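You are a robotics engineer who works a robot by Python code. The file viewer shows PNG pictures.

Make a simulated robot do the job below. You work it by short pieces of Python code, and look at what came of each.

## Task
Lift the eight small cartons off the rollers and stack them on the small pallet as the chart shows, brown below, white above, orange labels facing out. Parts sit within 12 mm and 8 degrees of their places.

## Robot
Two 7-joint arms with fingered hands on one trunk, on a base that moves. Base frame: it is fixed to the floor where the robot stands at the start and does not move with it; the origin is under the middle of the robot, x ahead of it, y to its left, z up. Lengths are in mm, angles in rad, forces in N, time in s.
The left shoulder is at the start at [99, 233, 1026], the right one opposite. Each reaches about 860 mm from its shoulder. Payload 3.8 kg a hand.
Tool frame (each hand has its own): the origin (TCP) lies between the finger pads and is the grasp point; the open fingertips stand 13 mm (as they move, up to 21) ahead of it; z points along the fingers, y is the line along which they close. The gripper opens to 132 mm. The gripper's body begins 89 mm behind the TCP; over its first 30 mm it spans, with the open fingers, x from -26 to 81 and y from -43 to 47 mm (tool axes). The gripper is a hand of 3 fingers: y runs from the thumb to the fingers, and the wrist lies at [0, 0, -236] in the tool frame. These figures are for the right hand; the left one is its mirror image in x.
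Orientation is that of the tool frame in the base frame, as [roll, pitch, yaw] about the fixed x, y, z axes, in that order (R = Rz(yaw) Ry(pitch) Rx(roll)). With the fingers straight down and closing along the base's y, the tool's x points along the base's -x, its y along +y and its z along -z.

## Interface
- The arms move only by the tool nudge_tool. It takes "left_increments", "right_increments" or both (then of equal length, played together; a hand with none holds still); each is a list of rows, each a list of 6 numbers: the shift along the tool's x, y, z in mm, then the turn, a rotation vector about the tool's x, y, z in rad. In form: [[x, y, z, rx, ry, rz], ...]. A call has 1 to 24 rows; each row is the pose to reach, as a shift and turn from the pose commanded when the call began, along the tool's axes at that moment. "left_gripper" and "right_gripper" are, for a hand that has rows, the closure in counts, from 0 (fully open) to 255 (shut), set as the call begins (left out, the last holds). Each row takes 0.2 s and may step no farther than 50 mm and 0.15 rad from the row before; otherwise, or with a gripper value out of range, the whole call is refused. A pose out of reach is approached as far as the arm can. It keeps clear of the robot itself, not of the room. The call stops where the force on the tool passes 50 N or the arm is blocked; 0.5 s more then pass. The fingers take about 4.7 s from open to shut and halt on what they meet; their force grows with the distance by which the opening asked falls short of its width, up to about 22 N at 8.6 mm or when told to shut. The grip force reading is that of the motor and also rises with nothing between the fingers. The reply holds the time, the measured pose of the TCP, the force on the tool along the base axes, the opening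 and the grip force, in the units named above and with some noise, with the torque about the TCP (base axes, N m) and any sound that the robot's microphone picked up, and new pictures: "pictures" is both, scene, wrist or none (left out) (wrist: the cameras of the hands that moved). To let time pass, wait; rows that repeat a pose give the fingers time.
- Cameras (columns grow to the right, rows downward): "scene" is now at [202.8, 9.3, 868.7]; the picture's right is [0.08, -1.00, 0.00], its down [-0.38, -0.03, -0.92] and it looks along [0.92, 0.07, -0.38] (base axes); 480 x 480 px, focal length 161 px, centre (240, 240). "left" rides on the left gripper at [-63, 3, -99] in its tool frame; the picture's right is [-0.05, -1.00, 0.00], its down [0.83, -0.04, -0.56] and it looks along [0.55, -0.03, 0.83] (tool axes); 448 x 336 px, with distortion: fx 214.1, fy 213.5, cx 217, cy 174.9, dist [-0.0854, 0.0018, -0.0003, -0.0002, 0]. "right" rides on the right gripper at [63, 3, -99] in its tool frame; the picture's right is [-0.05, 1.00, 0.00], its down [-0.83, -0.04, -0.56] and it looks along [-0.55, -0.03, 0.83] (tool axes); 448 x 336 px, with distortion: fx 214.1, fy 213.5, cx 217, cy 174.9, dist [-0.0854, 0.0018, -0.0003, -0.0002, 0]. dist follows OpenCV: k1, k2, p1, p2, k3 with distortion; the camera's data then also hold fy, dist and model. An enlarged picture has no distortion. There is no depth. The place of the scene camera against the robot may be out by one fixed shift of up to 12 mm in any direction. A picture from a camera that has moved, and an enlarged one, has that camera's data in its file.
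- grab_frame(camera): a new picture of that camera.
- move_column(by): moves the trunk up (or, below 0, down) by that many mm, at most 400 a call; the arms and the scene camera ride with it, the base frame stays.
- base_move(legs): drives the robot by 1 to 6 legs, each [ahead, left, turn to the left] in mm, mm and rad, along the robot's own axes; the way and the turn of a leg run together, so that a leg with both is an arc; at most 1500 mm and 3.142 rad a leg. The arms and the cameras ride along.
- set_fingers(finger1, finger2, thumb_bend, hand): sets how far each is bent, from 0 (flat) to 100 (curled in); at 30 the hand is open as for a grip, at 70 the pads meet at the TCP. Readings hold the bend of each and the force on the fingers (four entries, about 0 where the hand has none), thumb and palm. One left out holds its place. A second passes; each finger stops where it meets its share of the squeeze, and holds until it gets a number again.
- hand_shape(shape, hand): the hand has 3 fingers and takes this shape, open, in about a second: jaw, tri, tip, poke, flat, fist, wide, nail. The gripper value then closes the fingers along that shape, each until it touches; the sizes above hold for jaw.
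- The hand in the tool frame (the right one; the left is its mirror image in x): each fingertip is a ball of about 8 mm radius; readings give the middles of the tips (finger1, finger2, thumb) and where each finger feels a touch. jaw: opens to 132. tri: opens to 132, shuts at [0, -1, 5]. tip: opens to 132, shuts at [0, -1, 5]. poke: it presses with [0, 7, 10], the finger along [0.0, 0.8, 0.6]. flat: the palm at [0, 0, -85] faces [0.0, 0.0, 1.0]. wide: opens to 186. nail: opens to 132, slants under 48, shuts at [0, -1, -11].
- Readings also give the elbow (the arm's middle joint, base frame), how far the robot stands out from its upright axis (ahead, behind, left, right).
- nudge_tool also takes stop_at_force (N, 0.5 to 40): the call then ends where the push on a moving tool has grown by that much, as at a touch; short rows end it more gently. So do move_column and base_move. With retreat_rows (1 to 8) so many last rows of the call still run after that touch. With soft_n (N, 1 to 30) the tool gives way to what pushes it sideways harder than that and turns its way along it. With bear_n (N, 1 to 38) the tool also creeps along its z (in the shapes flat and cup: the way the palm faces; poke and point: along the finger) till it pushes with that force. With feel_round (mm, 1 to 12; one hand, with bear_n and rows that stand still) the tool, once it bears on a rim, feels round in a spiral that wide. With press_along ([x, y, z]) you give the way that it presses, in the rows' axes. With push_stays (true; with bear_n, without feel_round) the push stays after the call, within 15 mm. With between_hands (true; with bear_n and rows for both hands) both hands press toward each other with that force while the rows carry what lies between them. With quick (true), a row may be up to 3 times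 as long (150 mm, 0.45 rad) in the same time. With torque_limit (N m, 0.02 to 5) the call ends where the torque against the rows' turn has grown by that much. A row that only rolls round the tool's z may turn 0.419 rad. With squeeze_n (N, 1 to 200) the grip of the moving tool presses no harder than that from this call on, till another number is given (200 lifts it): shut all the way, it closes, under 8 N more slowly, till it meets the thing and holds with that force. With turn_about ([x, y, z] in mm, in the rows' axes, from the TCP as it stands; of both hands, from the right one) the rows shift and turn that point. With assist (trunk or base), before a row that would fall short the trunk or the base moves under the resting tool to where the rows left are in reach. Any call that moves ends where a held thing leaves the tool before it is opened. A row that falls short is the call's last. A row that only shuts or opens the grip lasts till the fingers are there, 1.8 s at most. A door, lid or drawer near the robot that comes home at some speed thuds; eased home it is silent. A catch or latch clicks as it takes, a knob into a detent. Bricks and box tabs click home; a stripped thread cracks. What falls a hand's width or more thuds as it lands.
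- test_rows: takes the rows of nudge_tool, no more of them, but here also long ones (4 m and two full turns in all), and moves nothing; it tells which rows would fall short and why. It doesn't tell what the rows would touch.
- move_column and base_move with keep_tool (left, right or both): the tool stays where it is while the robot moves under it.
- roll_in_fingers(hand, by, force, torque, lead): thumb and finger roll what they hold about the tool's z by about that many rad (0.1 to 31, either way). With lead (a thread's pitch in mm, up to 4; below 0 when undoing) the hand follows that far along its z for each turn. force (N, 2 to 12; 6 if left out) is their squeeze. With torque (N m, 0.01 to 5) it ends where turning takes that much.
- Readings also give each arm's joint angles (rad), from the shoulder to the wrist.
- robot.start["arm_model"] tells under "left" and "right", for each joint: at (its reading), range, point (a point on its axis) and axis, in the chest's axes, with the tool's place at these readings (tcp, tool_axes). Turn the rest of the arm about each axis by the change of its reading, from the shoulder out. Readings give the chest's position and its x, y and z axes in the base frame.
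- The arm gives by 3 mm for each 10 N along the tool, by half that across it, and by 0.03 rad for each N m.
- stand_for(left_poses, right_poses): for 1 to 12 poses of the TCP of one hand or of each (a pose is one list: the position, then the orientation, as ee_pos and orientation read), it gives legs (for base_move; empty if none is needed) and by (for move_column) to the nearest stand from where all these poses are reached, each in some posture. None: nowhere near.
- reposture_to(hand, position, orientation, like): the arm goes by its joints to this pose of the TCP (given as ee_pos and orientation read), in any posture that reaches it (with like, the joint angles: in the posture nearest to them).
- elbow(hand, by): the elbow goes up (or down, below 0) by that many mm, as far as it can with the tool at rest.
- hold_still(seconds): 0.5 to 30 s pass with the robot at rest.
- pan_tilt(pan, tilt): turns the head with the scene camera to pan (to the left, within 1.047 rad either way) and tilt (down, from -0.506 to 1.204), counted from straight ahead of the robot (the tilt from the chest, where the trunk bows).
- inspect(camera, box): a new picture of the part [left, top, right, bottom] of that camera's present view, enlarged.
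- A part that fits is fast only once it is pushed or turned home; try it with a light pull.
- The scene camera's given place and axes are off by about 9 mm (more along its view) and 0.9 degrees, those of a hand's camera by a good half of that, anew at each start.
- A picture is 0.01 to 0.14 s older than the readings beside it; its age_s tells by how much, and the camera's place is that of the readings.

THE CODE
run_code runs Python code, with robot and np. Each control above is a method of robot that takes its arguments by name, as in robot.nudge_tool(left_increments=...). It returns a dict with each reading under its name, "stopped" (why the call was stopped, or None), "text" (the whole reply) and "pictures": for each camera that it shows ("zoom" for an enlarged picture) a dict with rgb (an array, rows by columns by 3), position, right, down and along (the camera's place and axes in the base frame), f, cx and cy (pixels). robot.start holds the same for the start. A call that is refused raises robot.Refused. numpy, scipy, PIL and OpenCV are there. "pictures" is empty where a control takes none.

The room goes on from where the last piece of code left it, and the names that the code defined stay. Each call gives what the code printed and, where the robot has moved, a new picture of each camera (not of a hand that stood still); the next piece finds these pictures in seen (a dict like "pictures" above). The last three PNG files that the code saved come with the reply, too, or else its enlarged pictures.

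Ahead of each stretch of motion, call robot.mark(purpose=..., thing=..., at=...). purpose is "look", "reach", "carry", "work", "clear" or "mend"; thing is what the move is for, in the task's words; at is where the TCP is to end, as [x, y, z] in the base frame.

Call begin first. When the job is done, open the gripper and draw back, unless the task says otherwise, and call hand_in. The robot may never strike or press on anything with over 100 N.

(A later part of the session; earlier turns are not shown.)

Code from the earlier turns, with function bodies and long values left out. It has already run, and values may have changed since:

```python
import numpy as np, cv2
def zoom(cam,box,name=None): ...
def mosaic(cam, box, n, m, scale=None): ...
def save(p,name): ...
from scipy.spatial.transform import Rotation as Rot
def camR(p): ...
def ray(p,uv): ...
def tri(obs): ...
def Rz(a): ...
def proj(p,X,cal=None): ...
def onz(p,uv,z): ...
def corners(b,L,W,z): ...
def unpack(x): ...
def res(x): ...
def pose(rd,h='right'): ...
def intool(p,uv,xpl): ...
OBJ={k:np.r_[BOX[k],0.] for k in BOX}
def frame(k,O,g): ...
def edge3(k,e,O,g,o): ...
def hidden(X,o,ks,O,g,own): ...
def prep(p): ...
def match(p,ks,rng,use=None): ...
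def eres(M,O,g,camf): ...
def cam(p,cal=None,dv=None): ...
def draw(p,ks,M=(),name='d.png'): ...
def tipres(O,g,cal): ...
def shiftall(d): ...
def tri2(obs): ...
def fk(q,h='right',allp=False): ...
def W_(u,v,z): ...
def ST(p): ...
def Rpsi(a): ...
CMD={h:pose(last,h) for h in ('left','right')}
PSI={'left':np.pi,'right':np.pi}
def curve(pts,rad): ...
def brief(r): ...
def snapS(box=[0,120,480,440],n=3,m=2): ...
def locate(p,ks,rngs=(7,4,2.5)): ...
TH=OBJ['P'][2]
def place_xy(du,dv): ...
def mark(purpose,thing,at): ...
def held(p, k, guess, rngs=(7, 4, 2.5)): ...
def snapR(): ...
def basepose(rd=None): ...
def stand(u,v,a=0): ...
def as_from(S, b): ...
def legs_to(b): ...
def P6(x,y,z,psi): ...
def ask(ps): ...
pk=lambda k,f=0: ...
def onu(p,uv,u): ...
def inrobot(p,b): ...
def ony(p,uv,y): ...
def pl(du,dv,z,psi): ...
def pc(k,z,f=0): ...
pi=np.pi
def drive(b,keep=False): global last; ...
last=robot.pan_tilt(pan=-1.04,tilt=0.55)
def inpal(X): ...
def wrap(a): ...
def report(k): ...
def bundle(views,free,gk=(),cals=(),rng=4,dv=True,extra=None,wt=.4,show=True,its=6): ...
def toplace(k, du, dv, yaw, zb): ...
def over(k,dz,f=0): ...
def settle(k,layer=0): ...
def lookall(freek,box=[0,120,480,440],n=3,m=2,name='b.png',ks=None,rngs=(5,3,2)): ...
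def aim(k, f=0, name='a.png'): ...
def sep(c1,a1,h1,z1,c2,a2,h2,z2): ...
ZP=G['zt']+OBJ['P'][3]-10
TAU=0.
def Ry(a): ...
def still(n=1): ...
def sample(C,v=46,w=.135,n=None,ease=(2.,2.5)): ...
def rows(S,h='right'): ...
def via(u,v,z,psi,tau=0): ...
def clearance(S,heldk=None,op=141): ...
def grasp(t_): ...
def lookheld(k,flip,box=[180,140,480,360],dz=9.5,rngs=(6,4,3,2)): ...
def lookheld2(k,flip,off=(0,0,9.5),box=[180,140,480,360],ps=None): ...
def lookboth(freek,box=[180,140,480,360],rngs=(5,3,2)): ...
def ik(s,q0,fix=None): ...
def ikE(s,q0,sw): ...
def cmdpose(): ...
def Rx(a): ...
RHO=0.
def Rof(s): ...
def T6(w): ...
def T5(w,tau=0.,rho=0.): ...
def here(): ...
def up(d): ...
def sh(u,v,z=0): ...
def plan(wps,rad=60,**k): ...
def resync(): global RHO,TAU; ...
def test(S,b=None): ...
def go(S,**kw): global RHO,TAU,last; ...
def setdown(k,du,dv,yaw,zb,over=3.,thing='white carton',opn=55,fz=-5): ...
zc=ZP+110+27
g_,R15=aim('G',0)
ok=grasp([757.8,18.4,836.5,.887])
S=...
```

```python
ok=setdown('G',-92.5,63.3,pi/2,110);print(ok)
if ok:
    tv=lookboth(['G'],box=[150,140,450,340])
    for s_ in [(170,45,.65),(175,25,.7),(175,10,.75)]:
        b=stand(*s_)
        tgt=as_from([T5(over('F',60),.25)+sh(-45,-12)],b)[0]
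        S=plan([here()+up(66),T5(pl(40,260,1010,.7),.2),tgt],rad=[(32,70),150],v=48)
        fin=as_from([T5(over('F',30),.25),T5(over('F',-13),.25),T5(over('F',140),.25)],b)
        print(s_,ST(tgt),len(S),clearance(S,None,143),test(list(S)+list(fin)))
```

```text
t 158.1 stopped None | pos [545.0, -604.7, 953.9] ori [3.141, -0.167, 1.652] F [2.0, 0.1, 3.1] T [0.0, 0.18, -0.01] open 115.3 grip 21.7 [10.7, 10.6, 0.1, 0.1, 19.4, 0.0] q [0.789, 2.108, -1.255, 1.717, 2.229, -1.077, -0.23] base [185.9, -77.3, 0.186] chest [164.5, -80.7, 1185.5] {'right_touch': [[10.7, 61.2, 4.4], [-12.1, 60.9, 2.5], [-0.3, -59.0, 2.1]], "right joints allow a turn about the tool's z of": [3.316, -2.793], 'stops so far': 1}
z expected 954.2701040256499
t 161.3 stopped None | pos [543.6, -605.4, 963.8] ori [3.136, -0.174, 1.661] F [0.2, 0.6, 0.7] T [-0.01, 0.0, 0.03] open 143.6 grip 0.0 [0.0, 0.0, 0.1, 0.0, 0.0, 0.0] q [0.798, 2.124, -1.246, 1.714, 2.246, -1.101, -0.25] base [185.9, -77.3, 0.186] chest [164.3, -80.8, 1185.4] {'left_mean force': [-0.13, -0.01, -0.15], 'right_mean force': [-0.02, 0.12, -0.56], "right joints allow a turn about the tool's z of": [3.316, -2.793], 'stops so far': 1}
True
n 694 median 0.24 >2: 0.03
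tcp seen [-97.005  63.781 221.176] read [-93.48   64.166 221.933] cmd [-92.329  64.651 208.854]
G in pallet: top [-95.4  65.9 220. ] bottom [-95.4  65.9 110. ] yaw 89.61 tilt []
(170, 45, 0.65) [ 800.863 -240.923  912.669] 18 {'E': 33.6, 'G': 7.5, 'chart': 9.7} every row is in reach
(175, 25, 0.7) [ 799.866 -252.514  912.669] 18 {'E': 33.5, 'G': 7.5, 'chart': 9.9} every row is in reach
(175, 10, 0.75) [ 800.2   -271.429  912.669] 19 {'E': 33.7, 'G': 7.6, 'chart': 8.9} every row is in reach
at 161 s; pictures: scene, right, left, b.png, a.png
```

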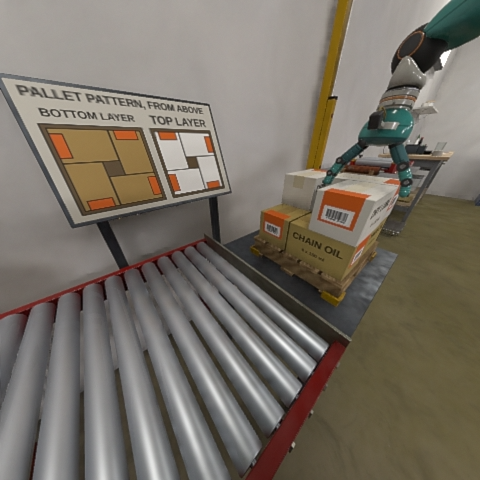

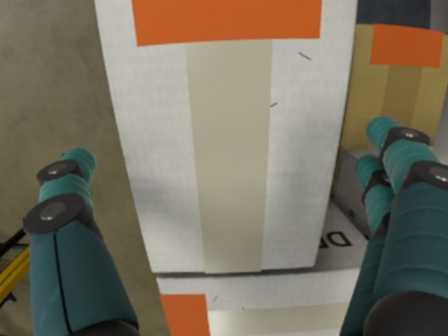

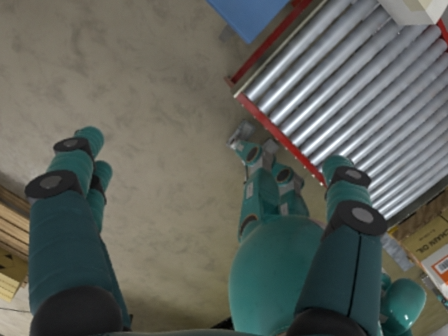

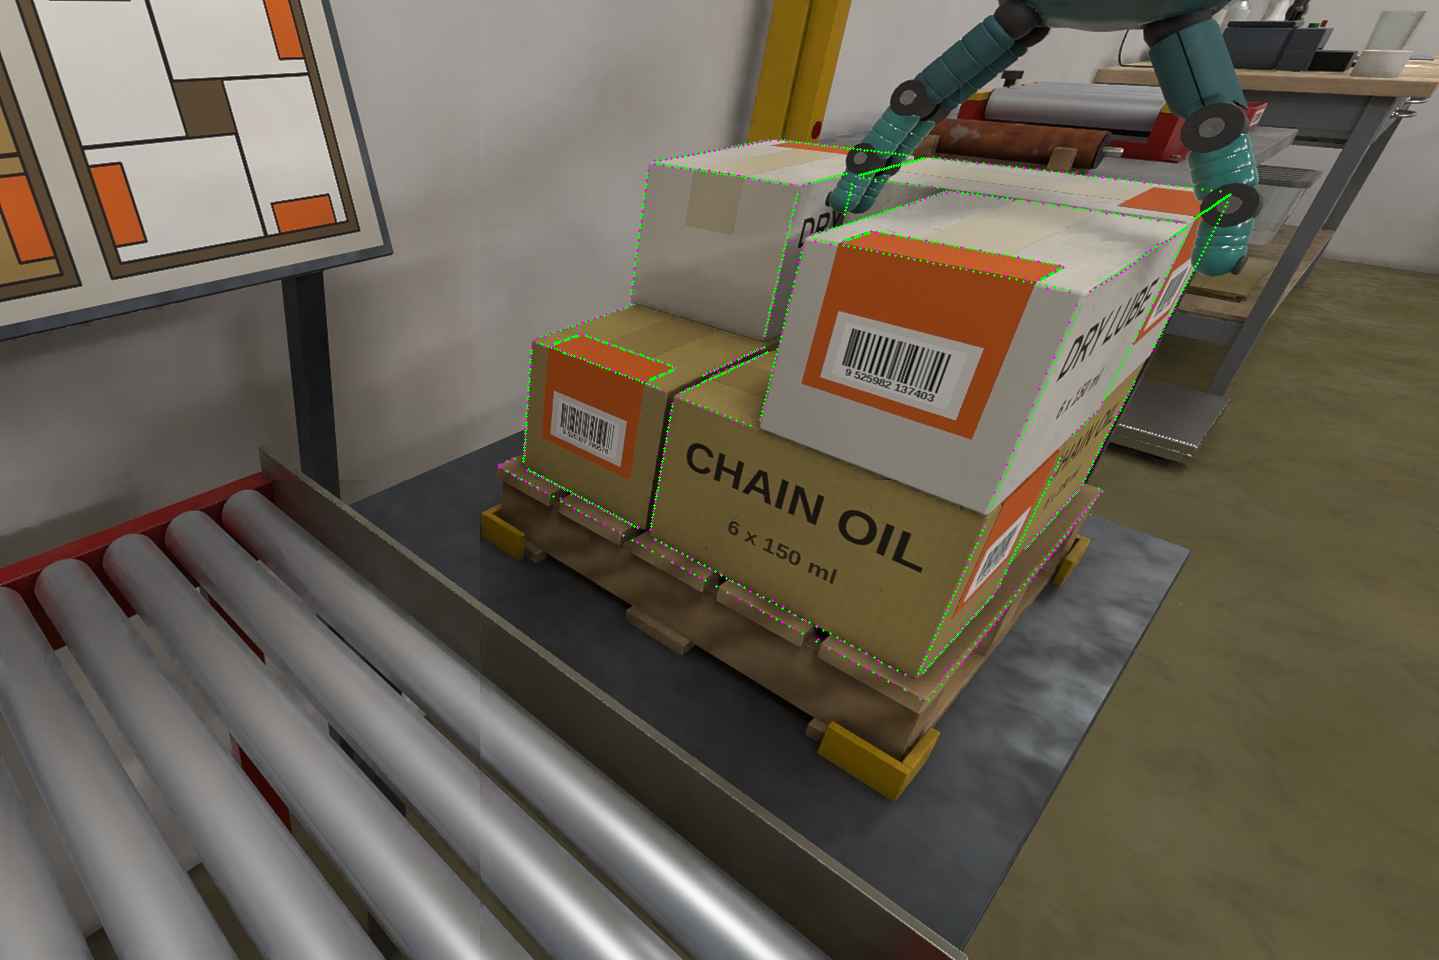

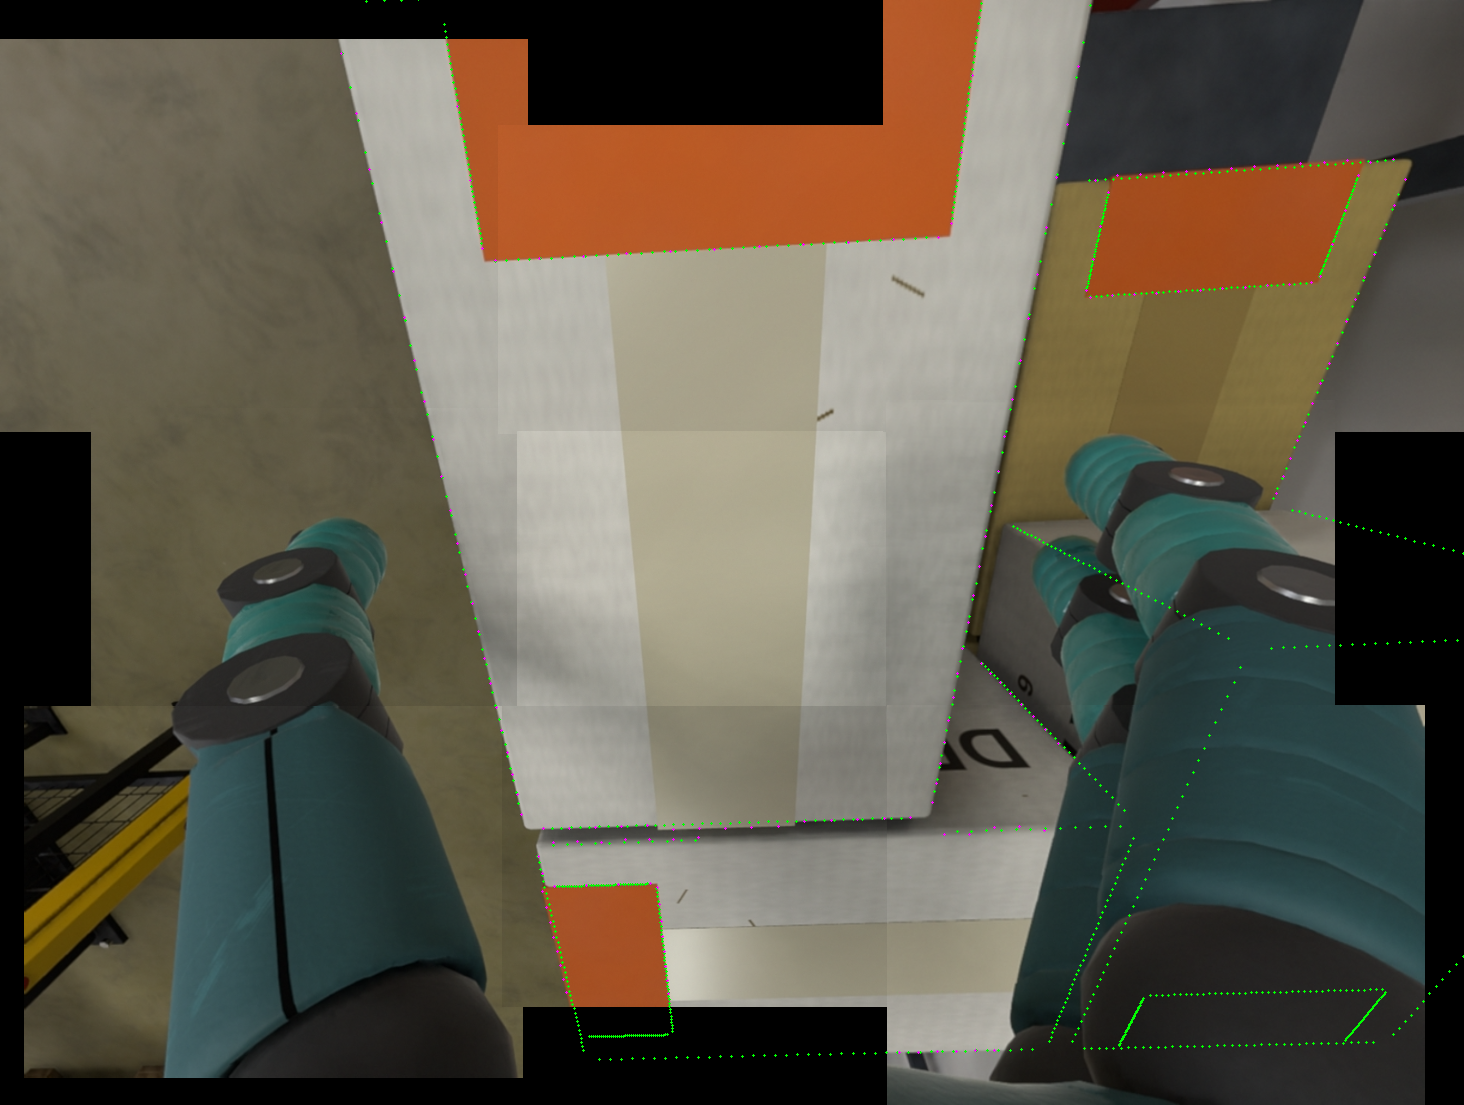

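```python
b=stand(172,35,.68)
tgt=as_from([T5(over('F',55),.25)+sh(-40,-12)],b)[0]
S=plan([here()+up(66),T5(pl(40,260,1010,.7),.2),tgt],rad=[(32,70),150],v=48)
mark('reach','white carton',over('F',-12))
go(S)
S17=lookall(['A','E','G'],box=[150,140,450,340],name='b.png')
if not last['stopped']:
    drive(b)
    g_,R17=aim('F',0);print(g_,here())
```

```text
t 165.3 stopped None | pos [822.8, -184.4, 916.2] ori [3.141, -0.252, -0.333] F [0.3, 0.5, 0.6] T [0.0, -0.03, -0.06] open 143.7 grip 0.0 [0.0, 0.1, 0.0, 0.0, 0.0, 0.0] q [1.33, 0.75, -1.058, 1.239, 1.143, -1.513, 2.815] base [185.9, -77.3, 0.186] chest [164.7, -81.0, 1185.3] {"right joints allow a turn about the tool's z of": [0.175, -5.76], 'stops so far': 1}
n 591 median 0.18 >2: 0.0
scene dv world [ 0.564 -2.161  1.023] [0.001 0.001 0.   ]
A in pallet: top [-64. -90. 220.] bottom [-64. -90. 110.] yaw 179.95 tilt []
E in pallet: top [ 92.7 -59.1 220. ] bottom [ 92.7 -59.1 110. ] yaw -90.25 tilt []
G in pallet: top [-95.1  63.9 220. ] bottom [-95.1  63.9 110. ] yaw 89.24 tilt []
legs [[43.209668451672954, 122.63020316467075, 0.5803038995718088]] aim [168.343  49.696   0.766] now [169.2    32.135] 0.6946961004281912 cmd [752.355 316.502 907.669] 0.2648474818569499
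t 167.8 stopped None | pos [752.9, 318.3, 916.2] ori [-3.141, -0.254, 0.264] F [0.3, -0.1, -0.7] T [0.02, 0.0, 0.02] open 143.7 grip 0.0 [0.0, 0.1, 0.0, 0.1, 0.0, 0.0] q [1.328, 0.752, -1.056, 1.243, 1.141, -1.511, 2.813] base [165.8, 46.6, 0.781] chest [150.1, 36.3, 1185.6] {'stops so far': 1}
n 69 median 0.29 >2: 0.1
hand cam: centre [795.791 328.837 852.841] minus model [-1.827  2.485  0.171] in tool [26.817  1.063 72.421] yaw -0.01149597213842668
[795.246 327.038 844.31    0.253] [752.355 316.502 907.669   0.265   0.25    0.   ]
at 168 s; pictures: scene, right, left, b.png, a.png
```

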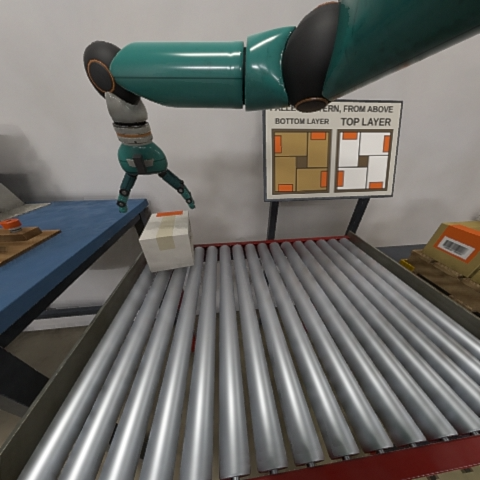

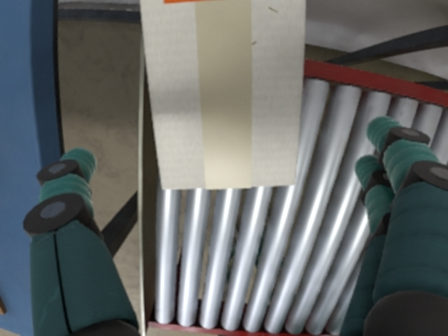

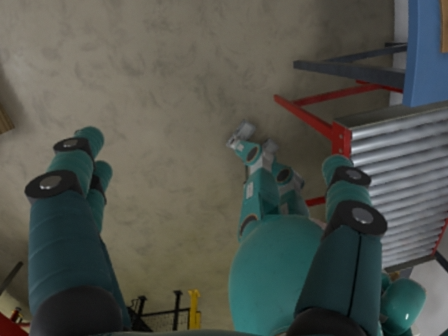

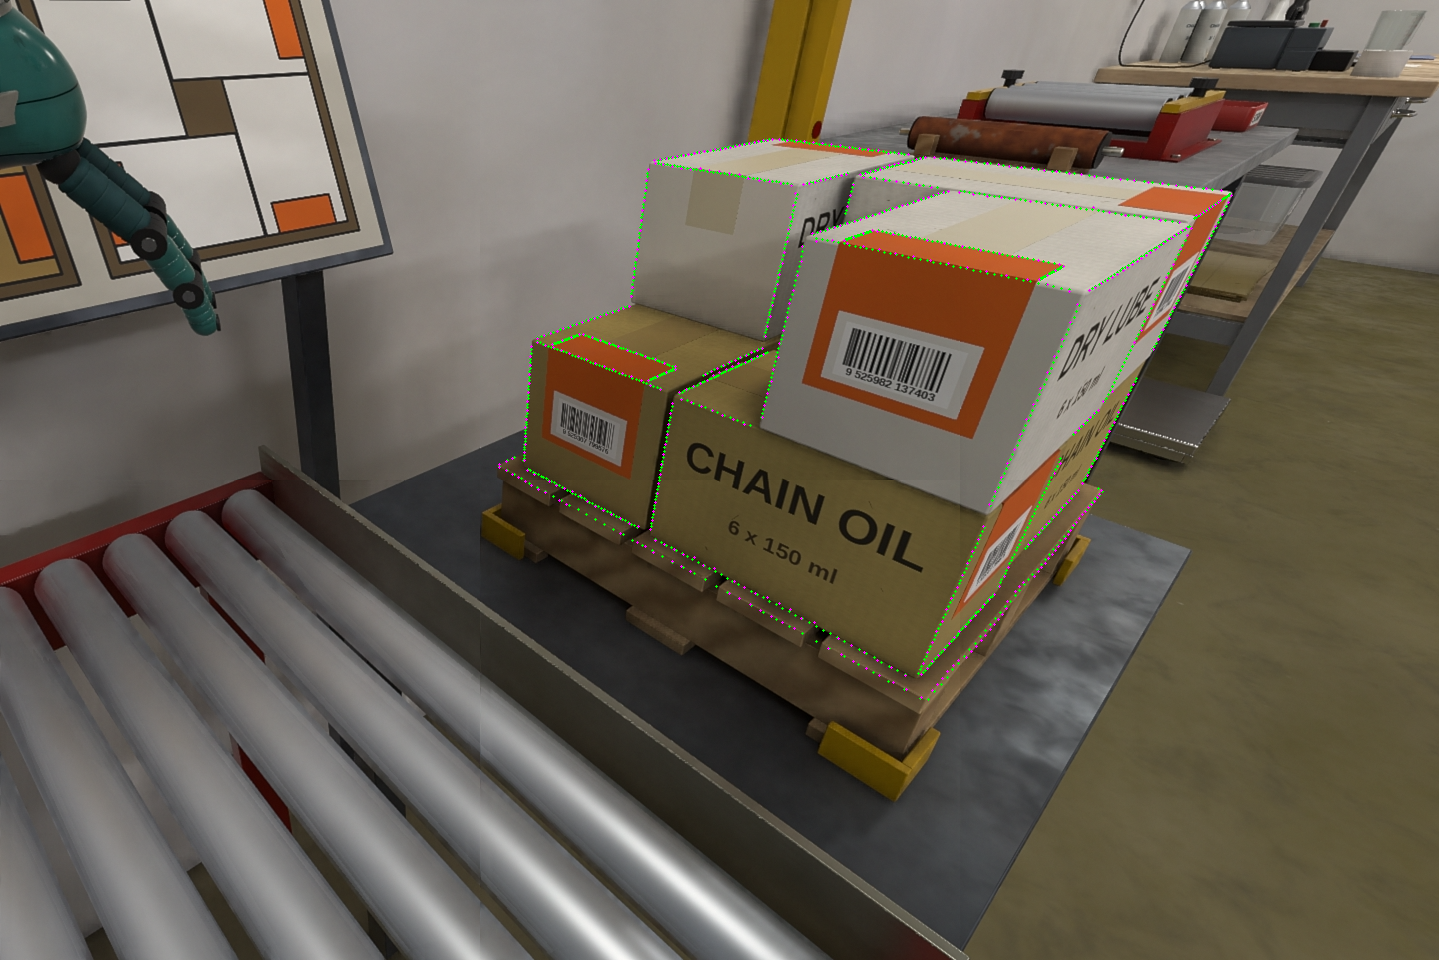

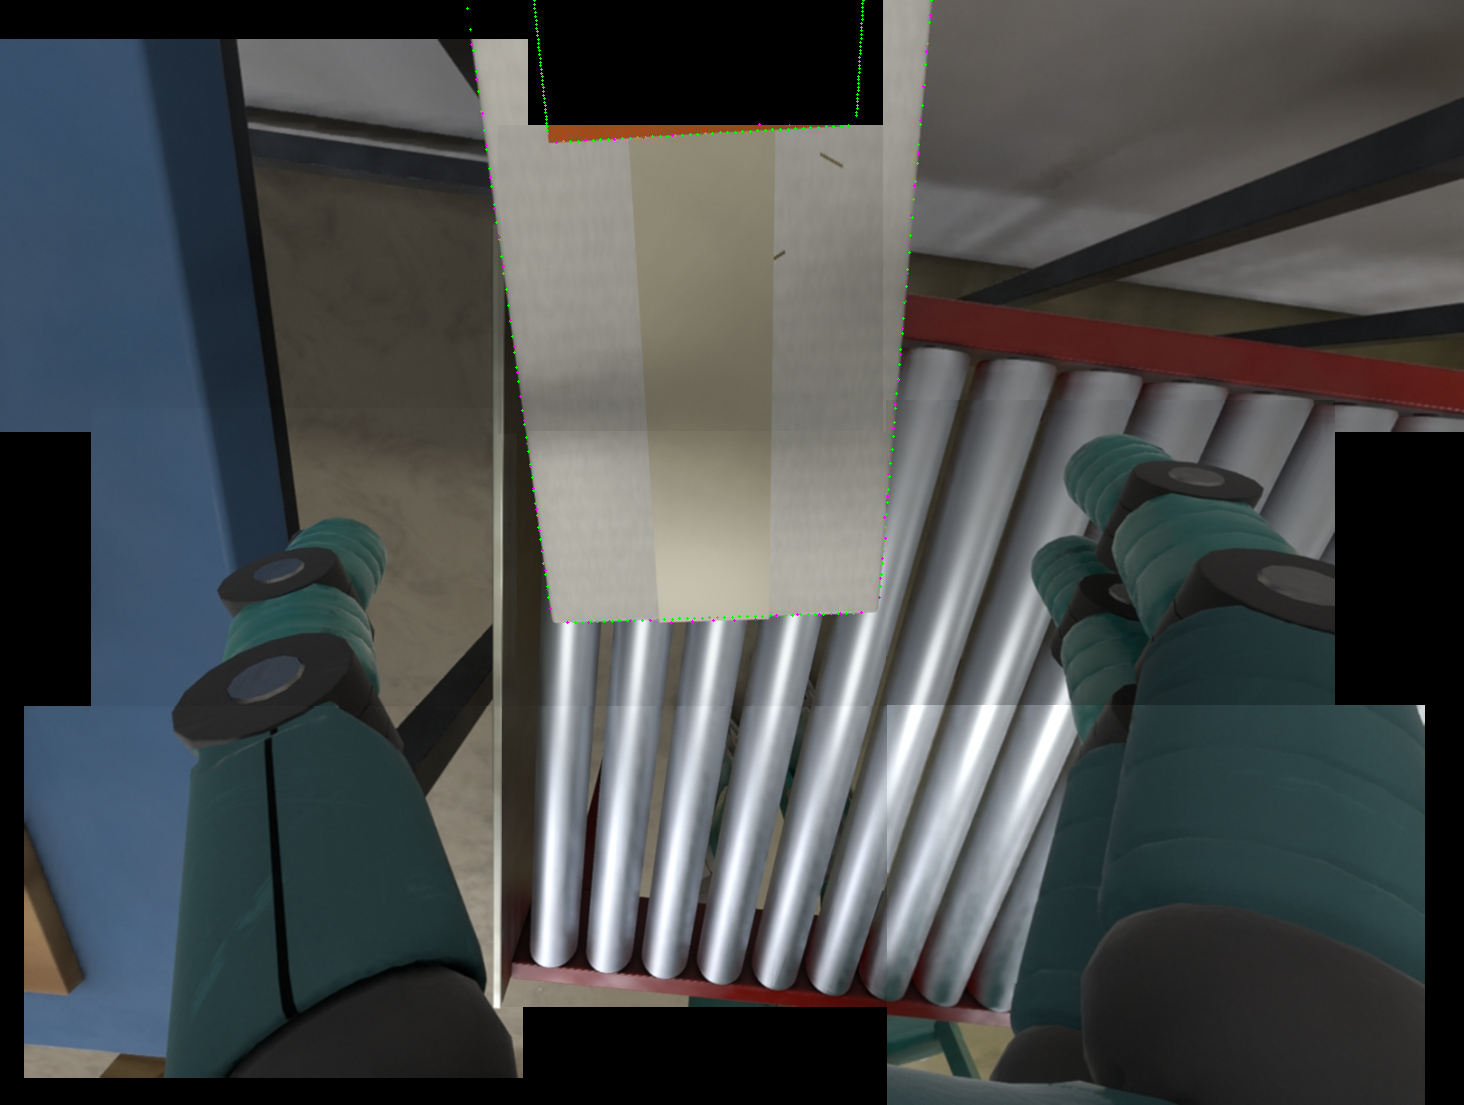

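```python
ft=np.array(last['right_fingertips']);print('robot cmd - my cmd',(cmdpose()-(CMD['right'][0]+ft@CMD['right'][1].T)).mean(0))
t_=T5([794.3,327.8,844.3-12.5,.253],.25)
d=(cmdpose()-(CMD['right'][0]+ft@CMD['right'][1].T)).mean(0)
if d[2]<4: t_[2]+=2.5
S=plan([t_+up(48),t_],rad=[(50,24)],v=26,ease=(1.5,2))
go(S)
print(inpal(pose(last)[0]),last['right_ee_pos'])
if not last['stopped'] and abs(last['right_force'][2])<4 and 836<last['right_ee_pos'][2]<844:
    go(still(1),right_gripper=255)
```

```text
robot cmd - my cmd [-0.1    2.21   6.774]
t 169.4 stopped None | pos [797.1, 331.8, 850.0] ori [-3.133, -0.262, 0.253] F [0.3, -0.3, -0.9] T [0.01, 0.01, 0.01] open 143.7 grip 0.0 [0.0, 0.1, 0.0, 0.1, 0.0, 0.0] q [1.292, 0.613, -1.065, 0.888, 1.087, -1.335, 2.63] base [165.7, 46.7, 0.781] chest [150.3, 36.1, 1185.6] {"right joints allow a turn about the tool's z of": [0.349, -5.585], 'stops so far': 1}
[239.86  976.027 108.133] [797.1, 331.8, 850.0]
at 169 s; pictures: scene, right
```

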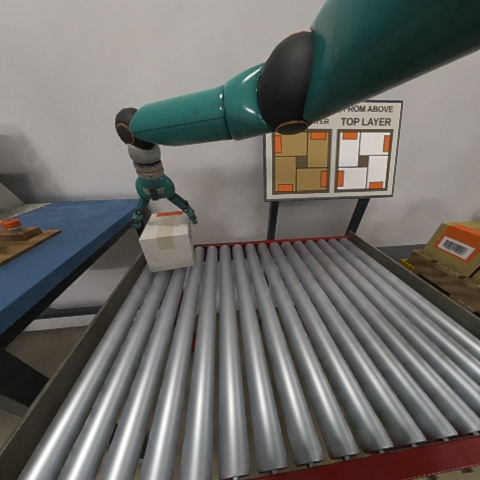

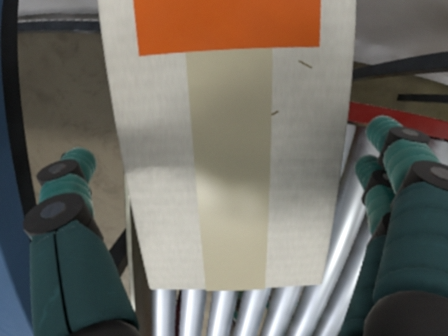

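```python
print(last['text'])
print('robot cmd - my cmd',(cmdpose()-(CMD['right'][0]+ft@CMD['right'][1].T)).mean(0),here())
cp=np.array(last['chest position']);cR=np.array(last['chest axes']).T
a,b_,P=fk(last['right_joint angles'],'right',True);print(cp+cR@a);print([ST(cp+cR@p).round() for p in P]);print('cam',ST(seen['scene']['position']),seen['right']['position'])
g_,R18=aim('F',0);print(g_,R18['position'])
L3=mosaic('left',[224,112,448,336],2,2);save(L3,'b.png')
```

```text
time: 169.4
left_ee_pos: [-36.9, 538.9, 1169.4]
left_orientation: [-3.095, 0.08, -1.758]
left_force: [0.5, 0.0, 1.3]
left_torque: [-0.01, -0.03, -0.02]
left_opening: 132.1
left_finger_force: 0.1
left_shape: jaw
left_bend: [30.0, 30.0, 30.0]
left_finger forces: [0.0, 0.1, 0.0, 0.1, 0.1, 0.0]
left_fingertips: [[-12.4, 73.3, 4.9], [12.0, 74.3, 4.6], [-0.3, -74.9, 3.3]]
left_joint angles: [1.644, 2.379, -1.147, 2.103, -1.059, 1.772, -0.784]
left_elbow: [-272.2, 346.9, 1306.9]
right_ee_pos: [797.1, 331.8, 850.0]
right_orientation: [-3.133, -0.262, 0.253]
right_force: [0.3, -0.3, -0.9]
right_torque: [0.01, 0.01, 0.01]
right_opening: 143.7
right_finger_force: 0.0
right_shape: wide
right_bend: [24.0, 23.0, 22.0]
right_finger forces: [0.0, 0.1, 0.0, 0.1, 0.0, 0.0]
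right_fingertips: [[11.9, 80.4, 0.3], [-11.3, 80.8, 0.9], [0.8, -81.9, -0.5]]
right_joint angles: [1.292, 0.613, -1.065, 0.888, 1.087, -1.335, 2.63]
right_elbow: [623.7, 38.7, 1112.3]
right joints allow a turn about the tool's z of: [0.349, -5.585]
trunk travel left (down, up): [-484.0, -2.0]
robot x, y, heading: [165.7, 46.7, 0.781]
stands out: [703.0, 280.0, 587.0, 402.0]
chest position: [150.3, 36.1, 1185.6]
chest axes: [[0.7066, 0.6993, -0.1083], [-0.7034, 0.7108, 0.0], [0.0769, 0.0762, 0.9941]]
head pan, tilt: [-0.798, 0.55]
stops so far: 1
robot cmd - my cmd [-0.077  2.331  7.311] [794.3   327.8   831.8     0.253   0.25    0.   ]
[798.053 331.236 850.555]
[array([ 279.,  -98., 1183.]), array([ 337., -134., 1195.]), array([ 426., -107., 1170.]), array([ 627.,  -14., 1115.]), array([ 688.,   63., 1098.]), array([ 763.,  249., 1079.]), array([ 777.,  252., 1026.])]
cam [ 362.418   93.609 1056.5  ] [832.  336.9 961.8]
n 84 median 0.34 >2: 0.15
hand cam: centre [794.199 328.661 852.295] minus model [-3.418  2.309 -0.375] in tool [-2.877  2.286 -3.167] yaw -0.0031661604896826567
[791.399 324.661 834.095   0.25 ] [832.  336.9 961.8]
at 169 s; pictures: scene, a.png, b.png
```

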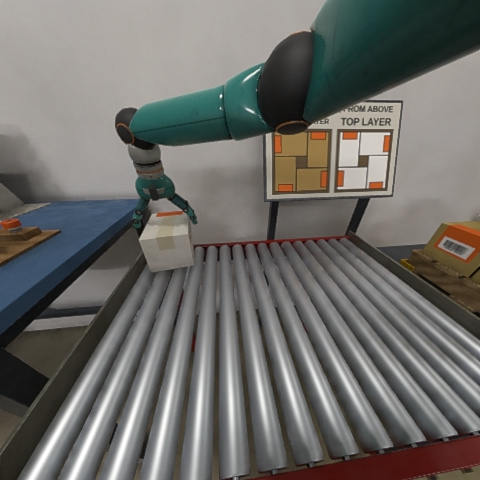

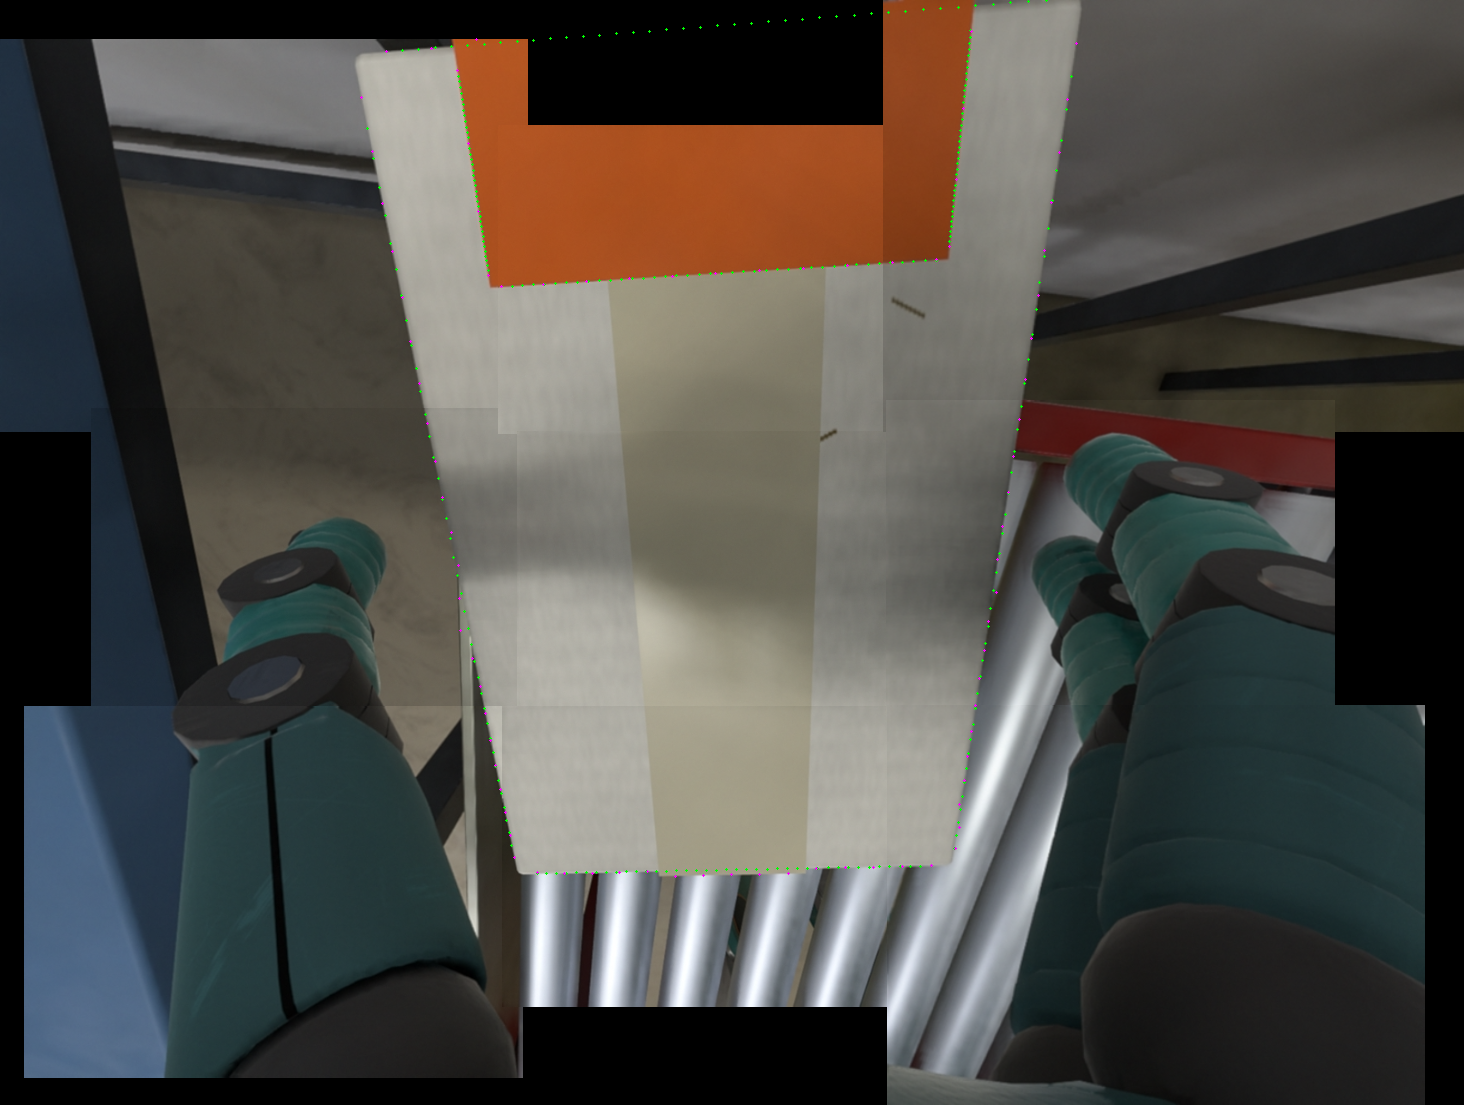

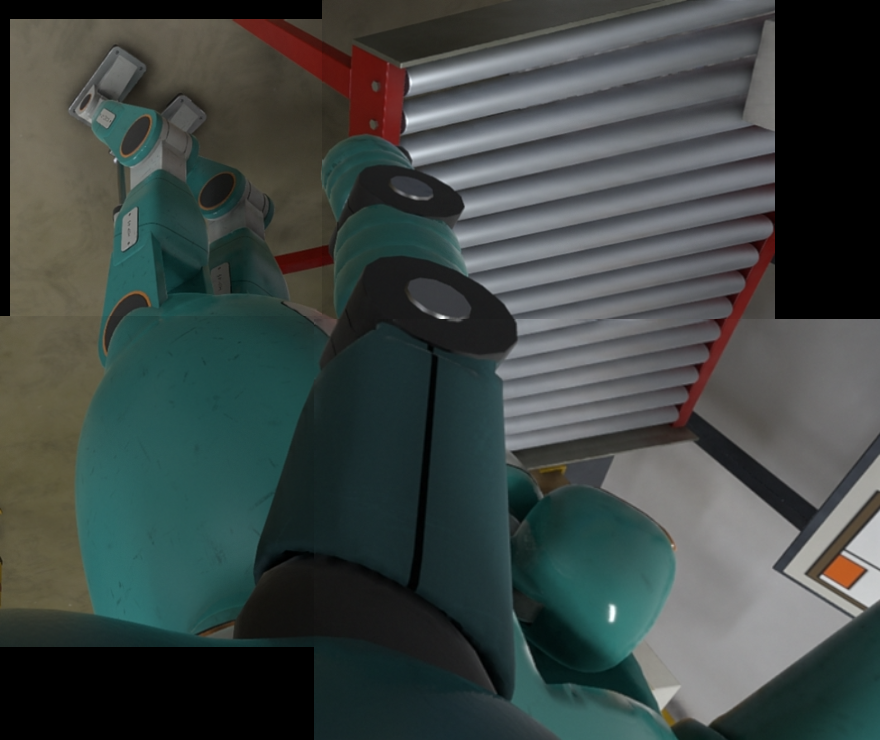

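```python
p=here();d=np.array([-3.5,-2.2,-11,-.003,0,0])
go(np.array([p+.6*d,p+d]))
if not last['stopped'] and abs(last['right_force'][2])<4 and 834<last['right_ee_pos'][2]<843.5:
    go(still(1),right_gripper=255)
    print('robot cmd - my cmd',(cmdpose()-(CMD['right'][0]+np.array(last['right_fingertips'])@CMD['right'][1].T)).mean(0))
```

```text
t 170.2 stopped None | pos [794.0, 329.4, 838.3] ori [-3.135, -0.263, 0.248] F [-0.2, 0.7, -0.1] T [0.0, 0.0, -0.01] open 143.7 grip 0.1 [0.0, 0.1, 0.0, 0.0, 0.1, 0.0] q [1.272, 0.607, -1.068, 0.899, 1.073, -1.323, 2.649] base [165.7, 46.7, 0.781] chest [150.3, 36.1, 1185.6] {"right joints allow a turn about the tool's z of": [0.349, -5.585], 'stops so far': 1}
t 172.3 stopped None | pos [793.7, 329.5, 840.2] ori [-3.132, -0.262, 0.249] F [-0.9, -0.6, 1.1] T [0.08, 0.04, 0.03] open 117.4 grip 21.9 [11.7, 9.3, 0.1, 0.0, 21.1, 0.0] q [1.271, 0.611, -1.066, 0.906, 1.075, -1.323, 2.651] base [165.7, 46.7, 0.781] chest [150.3, 36.1, 1185.6] {'left_mean force': [0.18, -0.07, -0.1], 'right_mean force': [0.19, -0.22, 0.09], 'right_touch': [[10.9, 60.1, 4.9], [-12.4, 59.9, -15.4], [-0.9, -57.8, -0.4]], "right joints allow a turn about the tool's z of": [0.349, -5.585], 'stops so far': 1}
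robot cmd - my cmd [0.978 1.824 7.968]
at 172 s; pictures: scene, right
```

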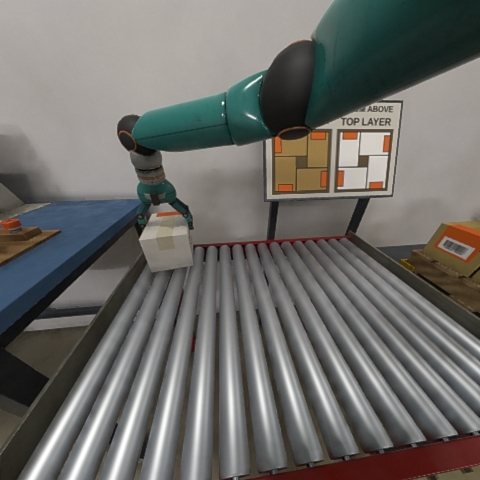

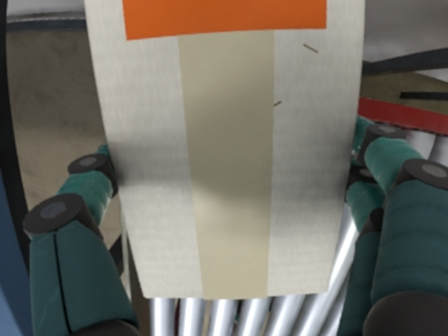

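```python
def truecmd():
    def tips(row):
        r=robot.test_rows(right_increments=[row]);return np.array(r[[a for a in r if 'fingertips' in a][0]])
    t0=tips([0]*6);cols=[(tips([1500.*(i==j) for j in range(3)]+[0,0,0])-t0).mean(0)/1500 for i in range(3)]
    R=np.array(cols).T
    if abs(np.linalg.det(R)-1)>.02: print('clipped',R);return None
    U,_,V=np.linalg.svd(R);R=U@V
    return (t0-np.array(last['right_fingertips'])@R.T).mean(0),R
def sync2():
    # true commanded axes, position as read
    global TAU,RHO
    tc=truecmd();R=tc[1] if tc else CMD['right'][1]
    if tc: print('cmd',tc[0],'read',last['right_ee_pos'],'axes off',Rot.from_matrix(R@CMD['right'][1].T).as_rotvec())
    CMD['right']=(pose(last)[0],R);PSI['right']+=wrap(np.arctan2(R[1,0],R[0,0])-PSI['right'])
    TAU=float(np.arcsin(R[2,0]));Q=(Rpsi(PSI['right'])@Ry(TAU)).T@R;RHO=float(np.arctan2(Q[2,1],Q[1,1]))
sync2();print(here())
b=stand(178,-80,.12)
tgt=as_from([T5(via(620,-420,985,0),TAU,RHO)],b)[0];print(ST(tgt),tgt[3]-TH)
S=plan([here()+up(70),tgt],rad=[(40,70)],v=40)
cl=clearance(S,'F',118);print(len(S),cl)
fin=as_from([T5(pl(75,128,ZP+132,0),TAU),T5(pl(64,122,ZP+106,0),TAU),T5(pl(64,122,ZP+160,0),TAU),T5(pl(64,290,ZP+160,0),.1),T5(pl(64,285,ZP+55,0),.1),T5(pl(64,235,ZP+55,0),.1)],b)
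ts=test(list(S)+list(fin));print(ts)
if min(cl.values())>18 and ts.startswith('every'):
    mark('carry','white carton',pl(62,122,ZP+108,0))
    go(S)
    if not last['stopped'] and last['right_force'][2]<-6:
        drive(b);_,R19=lookheld2('F',0,(0,-1,11),box=[90,140,420,360])
```

```text
cmd [791.799 327.424 828.793] read [793.7, 329.5, 840.2] axes off [ 0.002 -0.002 -0.001]
[793.7   329.5   840.2     0.248   0.252   0.001]
[724.922 -12.876 985.   ] 0.5746961004281912
11 {}
every row is in reach
Traceback (most recent call last):
  File "code67", line 24, in <module>
    if min(cl.values())>18 and ts.startswith('every'):
       ~~~^^^^^^^^^^^^^
ValueError: min() iterable argument is empty
at 172 s; pictures: scene
```

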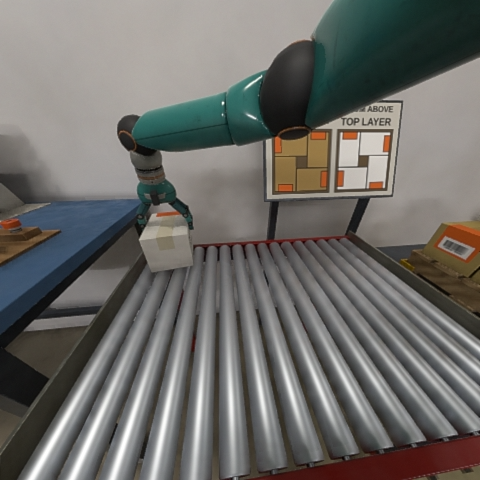

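```python
tgt[2]=990
S=plan([here()+up(70),tgt],rad=[(40,70)],v=40)
mark('carry','white carton',pl(62,122,ZP+108,0))
go(S)
if not last['stopped'] and last['right_force'][2]<-6:
    drive(b);_,R19=lookheld2('F',0,(0,-1,11),box=[90,140,420,360])
```

```text
t 175.9 stopped None | pos [721.4, 46.8, 976.1] ori [-3.138, -0.265, 0.659] F [0.9, 0.8, -9.2] T [0.0, -0.01, -0.01] open 116.6 grip 21.9 [12.1, 8.8, 0.0, 0.1, 20.9, 0.0] q [0.894, 1.738, -0.829, 2.149, 1.503, -1.22, 2.429] base [165.7, 46.7, 0.781] chest [151.6, 35.1, 1184.0] {'right_touch': [[11.5, 60.1, 4.7], [-11.8, 60.5, -13.5], [-0.1, -58.0, -0.5]], "right joints allow a turn about the tool's z of": [0.524, -5.411], 'stops so far': 1}
legs [[-36.80877524154131, -108.06252931859402, -0.5746961004281912]] aim [184.233 -64.359   0.206] now [181.378 -74.21 ] 0.12069610042819111 cmd [ 656.971 -358.609  990.   ] 0.08699999999999997
t 178.0 stopped None | pos [649.0, -361.4, 976.5] ori [-3.138, -0.263, 0.088] F [-0.1, 0.4, -8.0] T [0.0, 0.02, -0.01] open 116.6 grip 21.3 [12.0, 8.7, 0.0, 0.0, 20.8, 0.0] q [0.894, 1.738, -0.829, 2.15, 1.503, -1.222, 2.431] base [187.1, -58.3, 0.207] chest [164.4, -62.4, 1185.3] {'right_touch': [[11.5, 59.9, 5.0], [-11.6, 60.3, -14.2], [-0.3, -57.3, -0.4]], 'stops so far': 1}
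in hand: top centre - tcp [ 1.648 -2.748 11.831] yaw off -0.003242841252376838 tilt [-0.002 -0.008]
F in pallet: top [ 34.2 295.4 246.5] bottom [ 35.1 295.2 136.5] yaw -0.09 tilt [-0.11 -0.44]
n 665 median 0.27 >2: 0.03
hand dv world [-1.566  0.245  1.355] [ 0.003  0.002 -0.001] | top centre - tcp (u,v,z) [-0.062 -2.17  13.213] sd [0.538 0.546 0.002 0.583] tcp [ 32.56  298.173 234.633] cmd [ 40.742 300.267 248.133]
F in pallet: top [ 32.5 296.  247.8] bottom [ 33.3 296.  137.8] yaw -0.05 tilt [-0.02 -0.44]
at 178 s; pictures: scene, right, left, b.png, a.png
```

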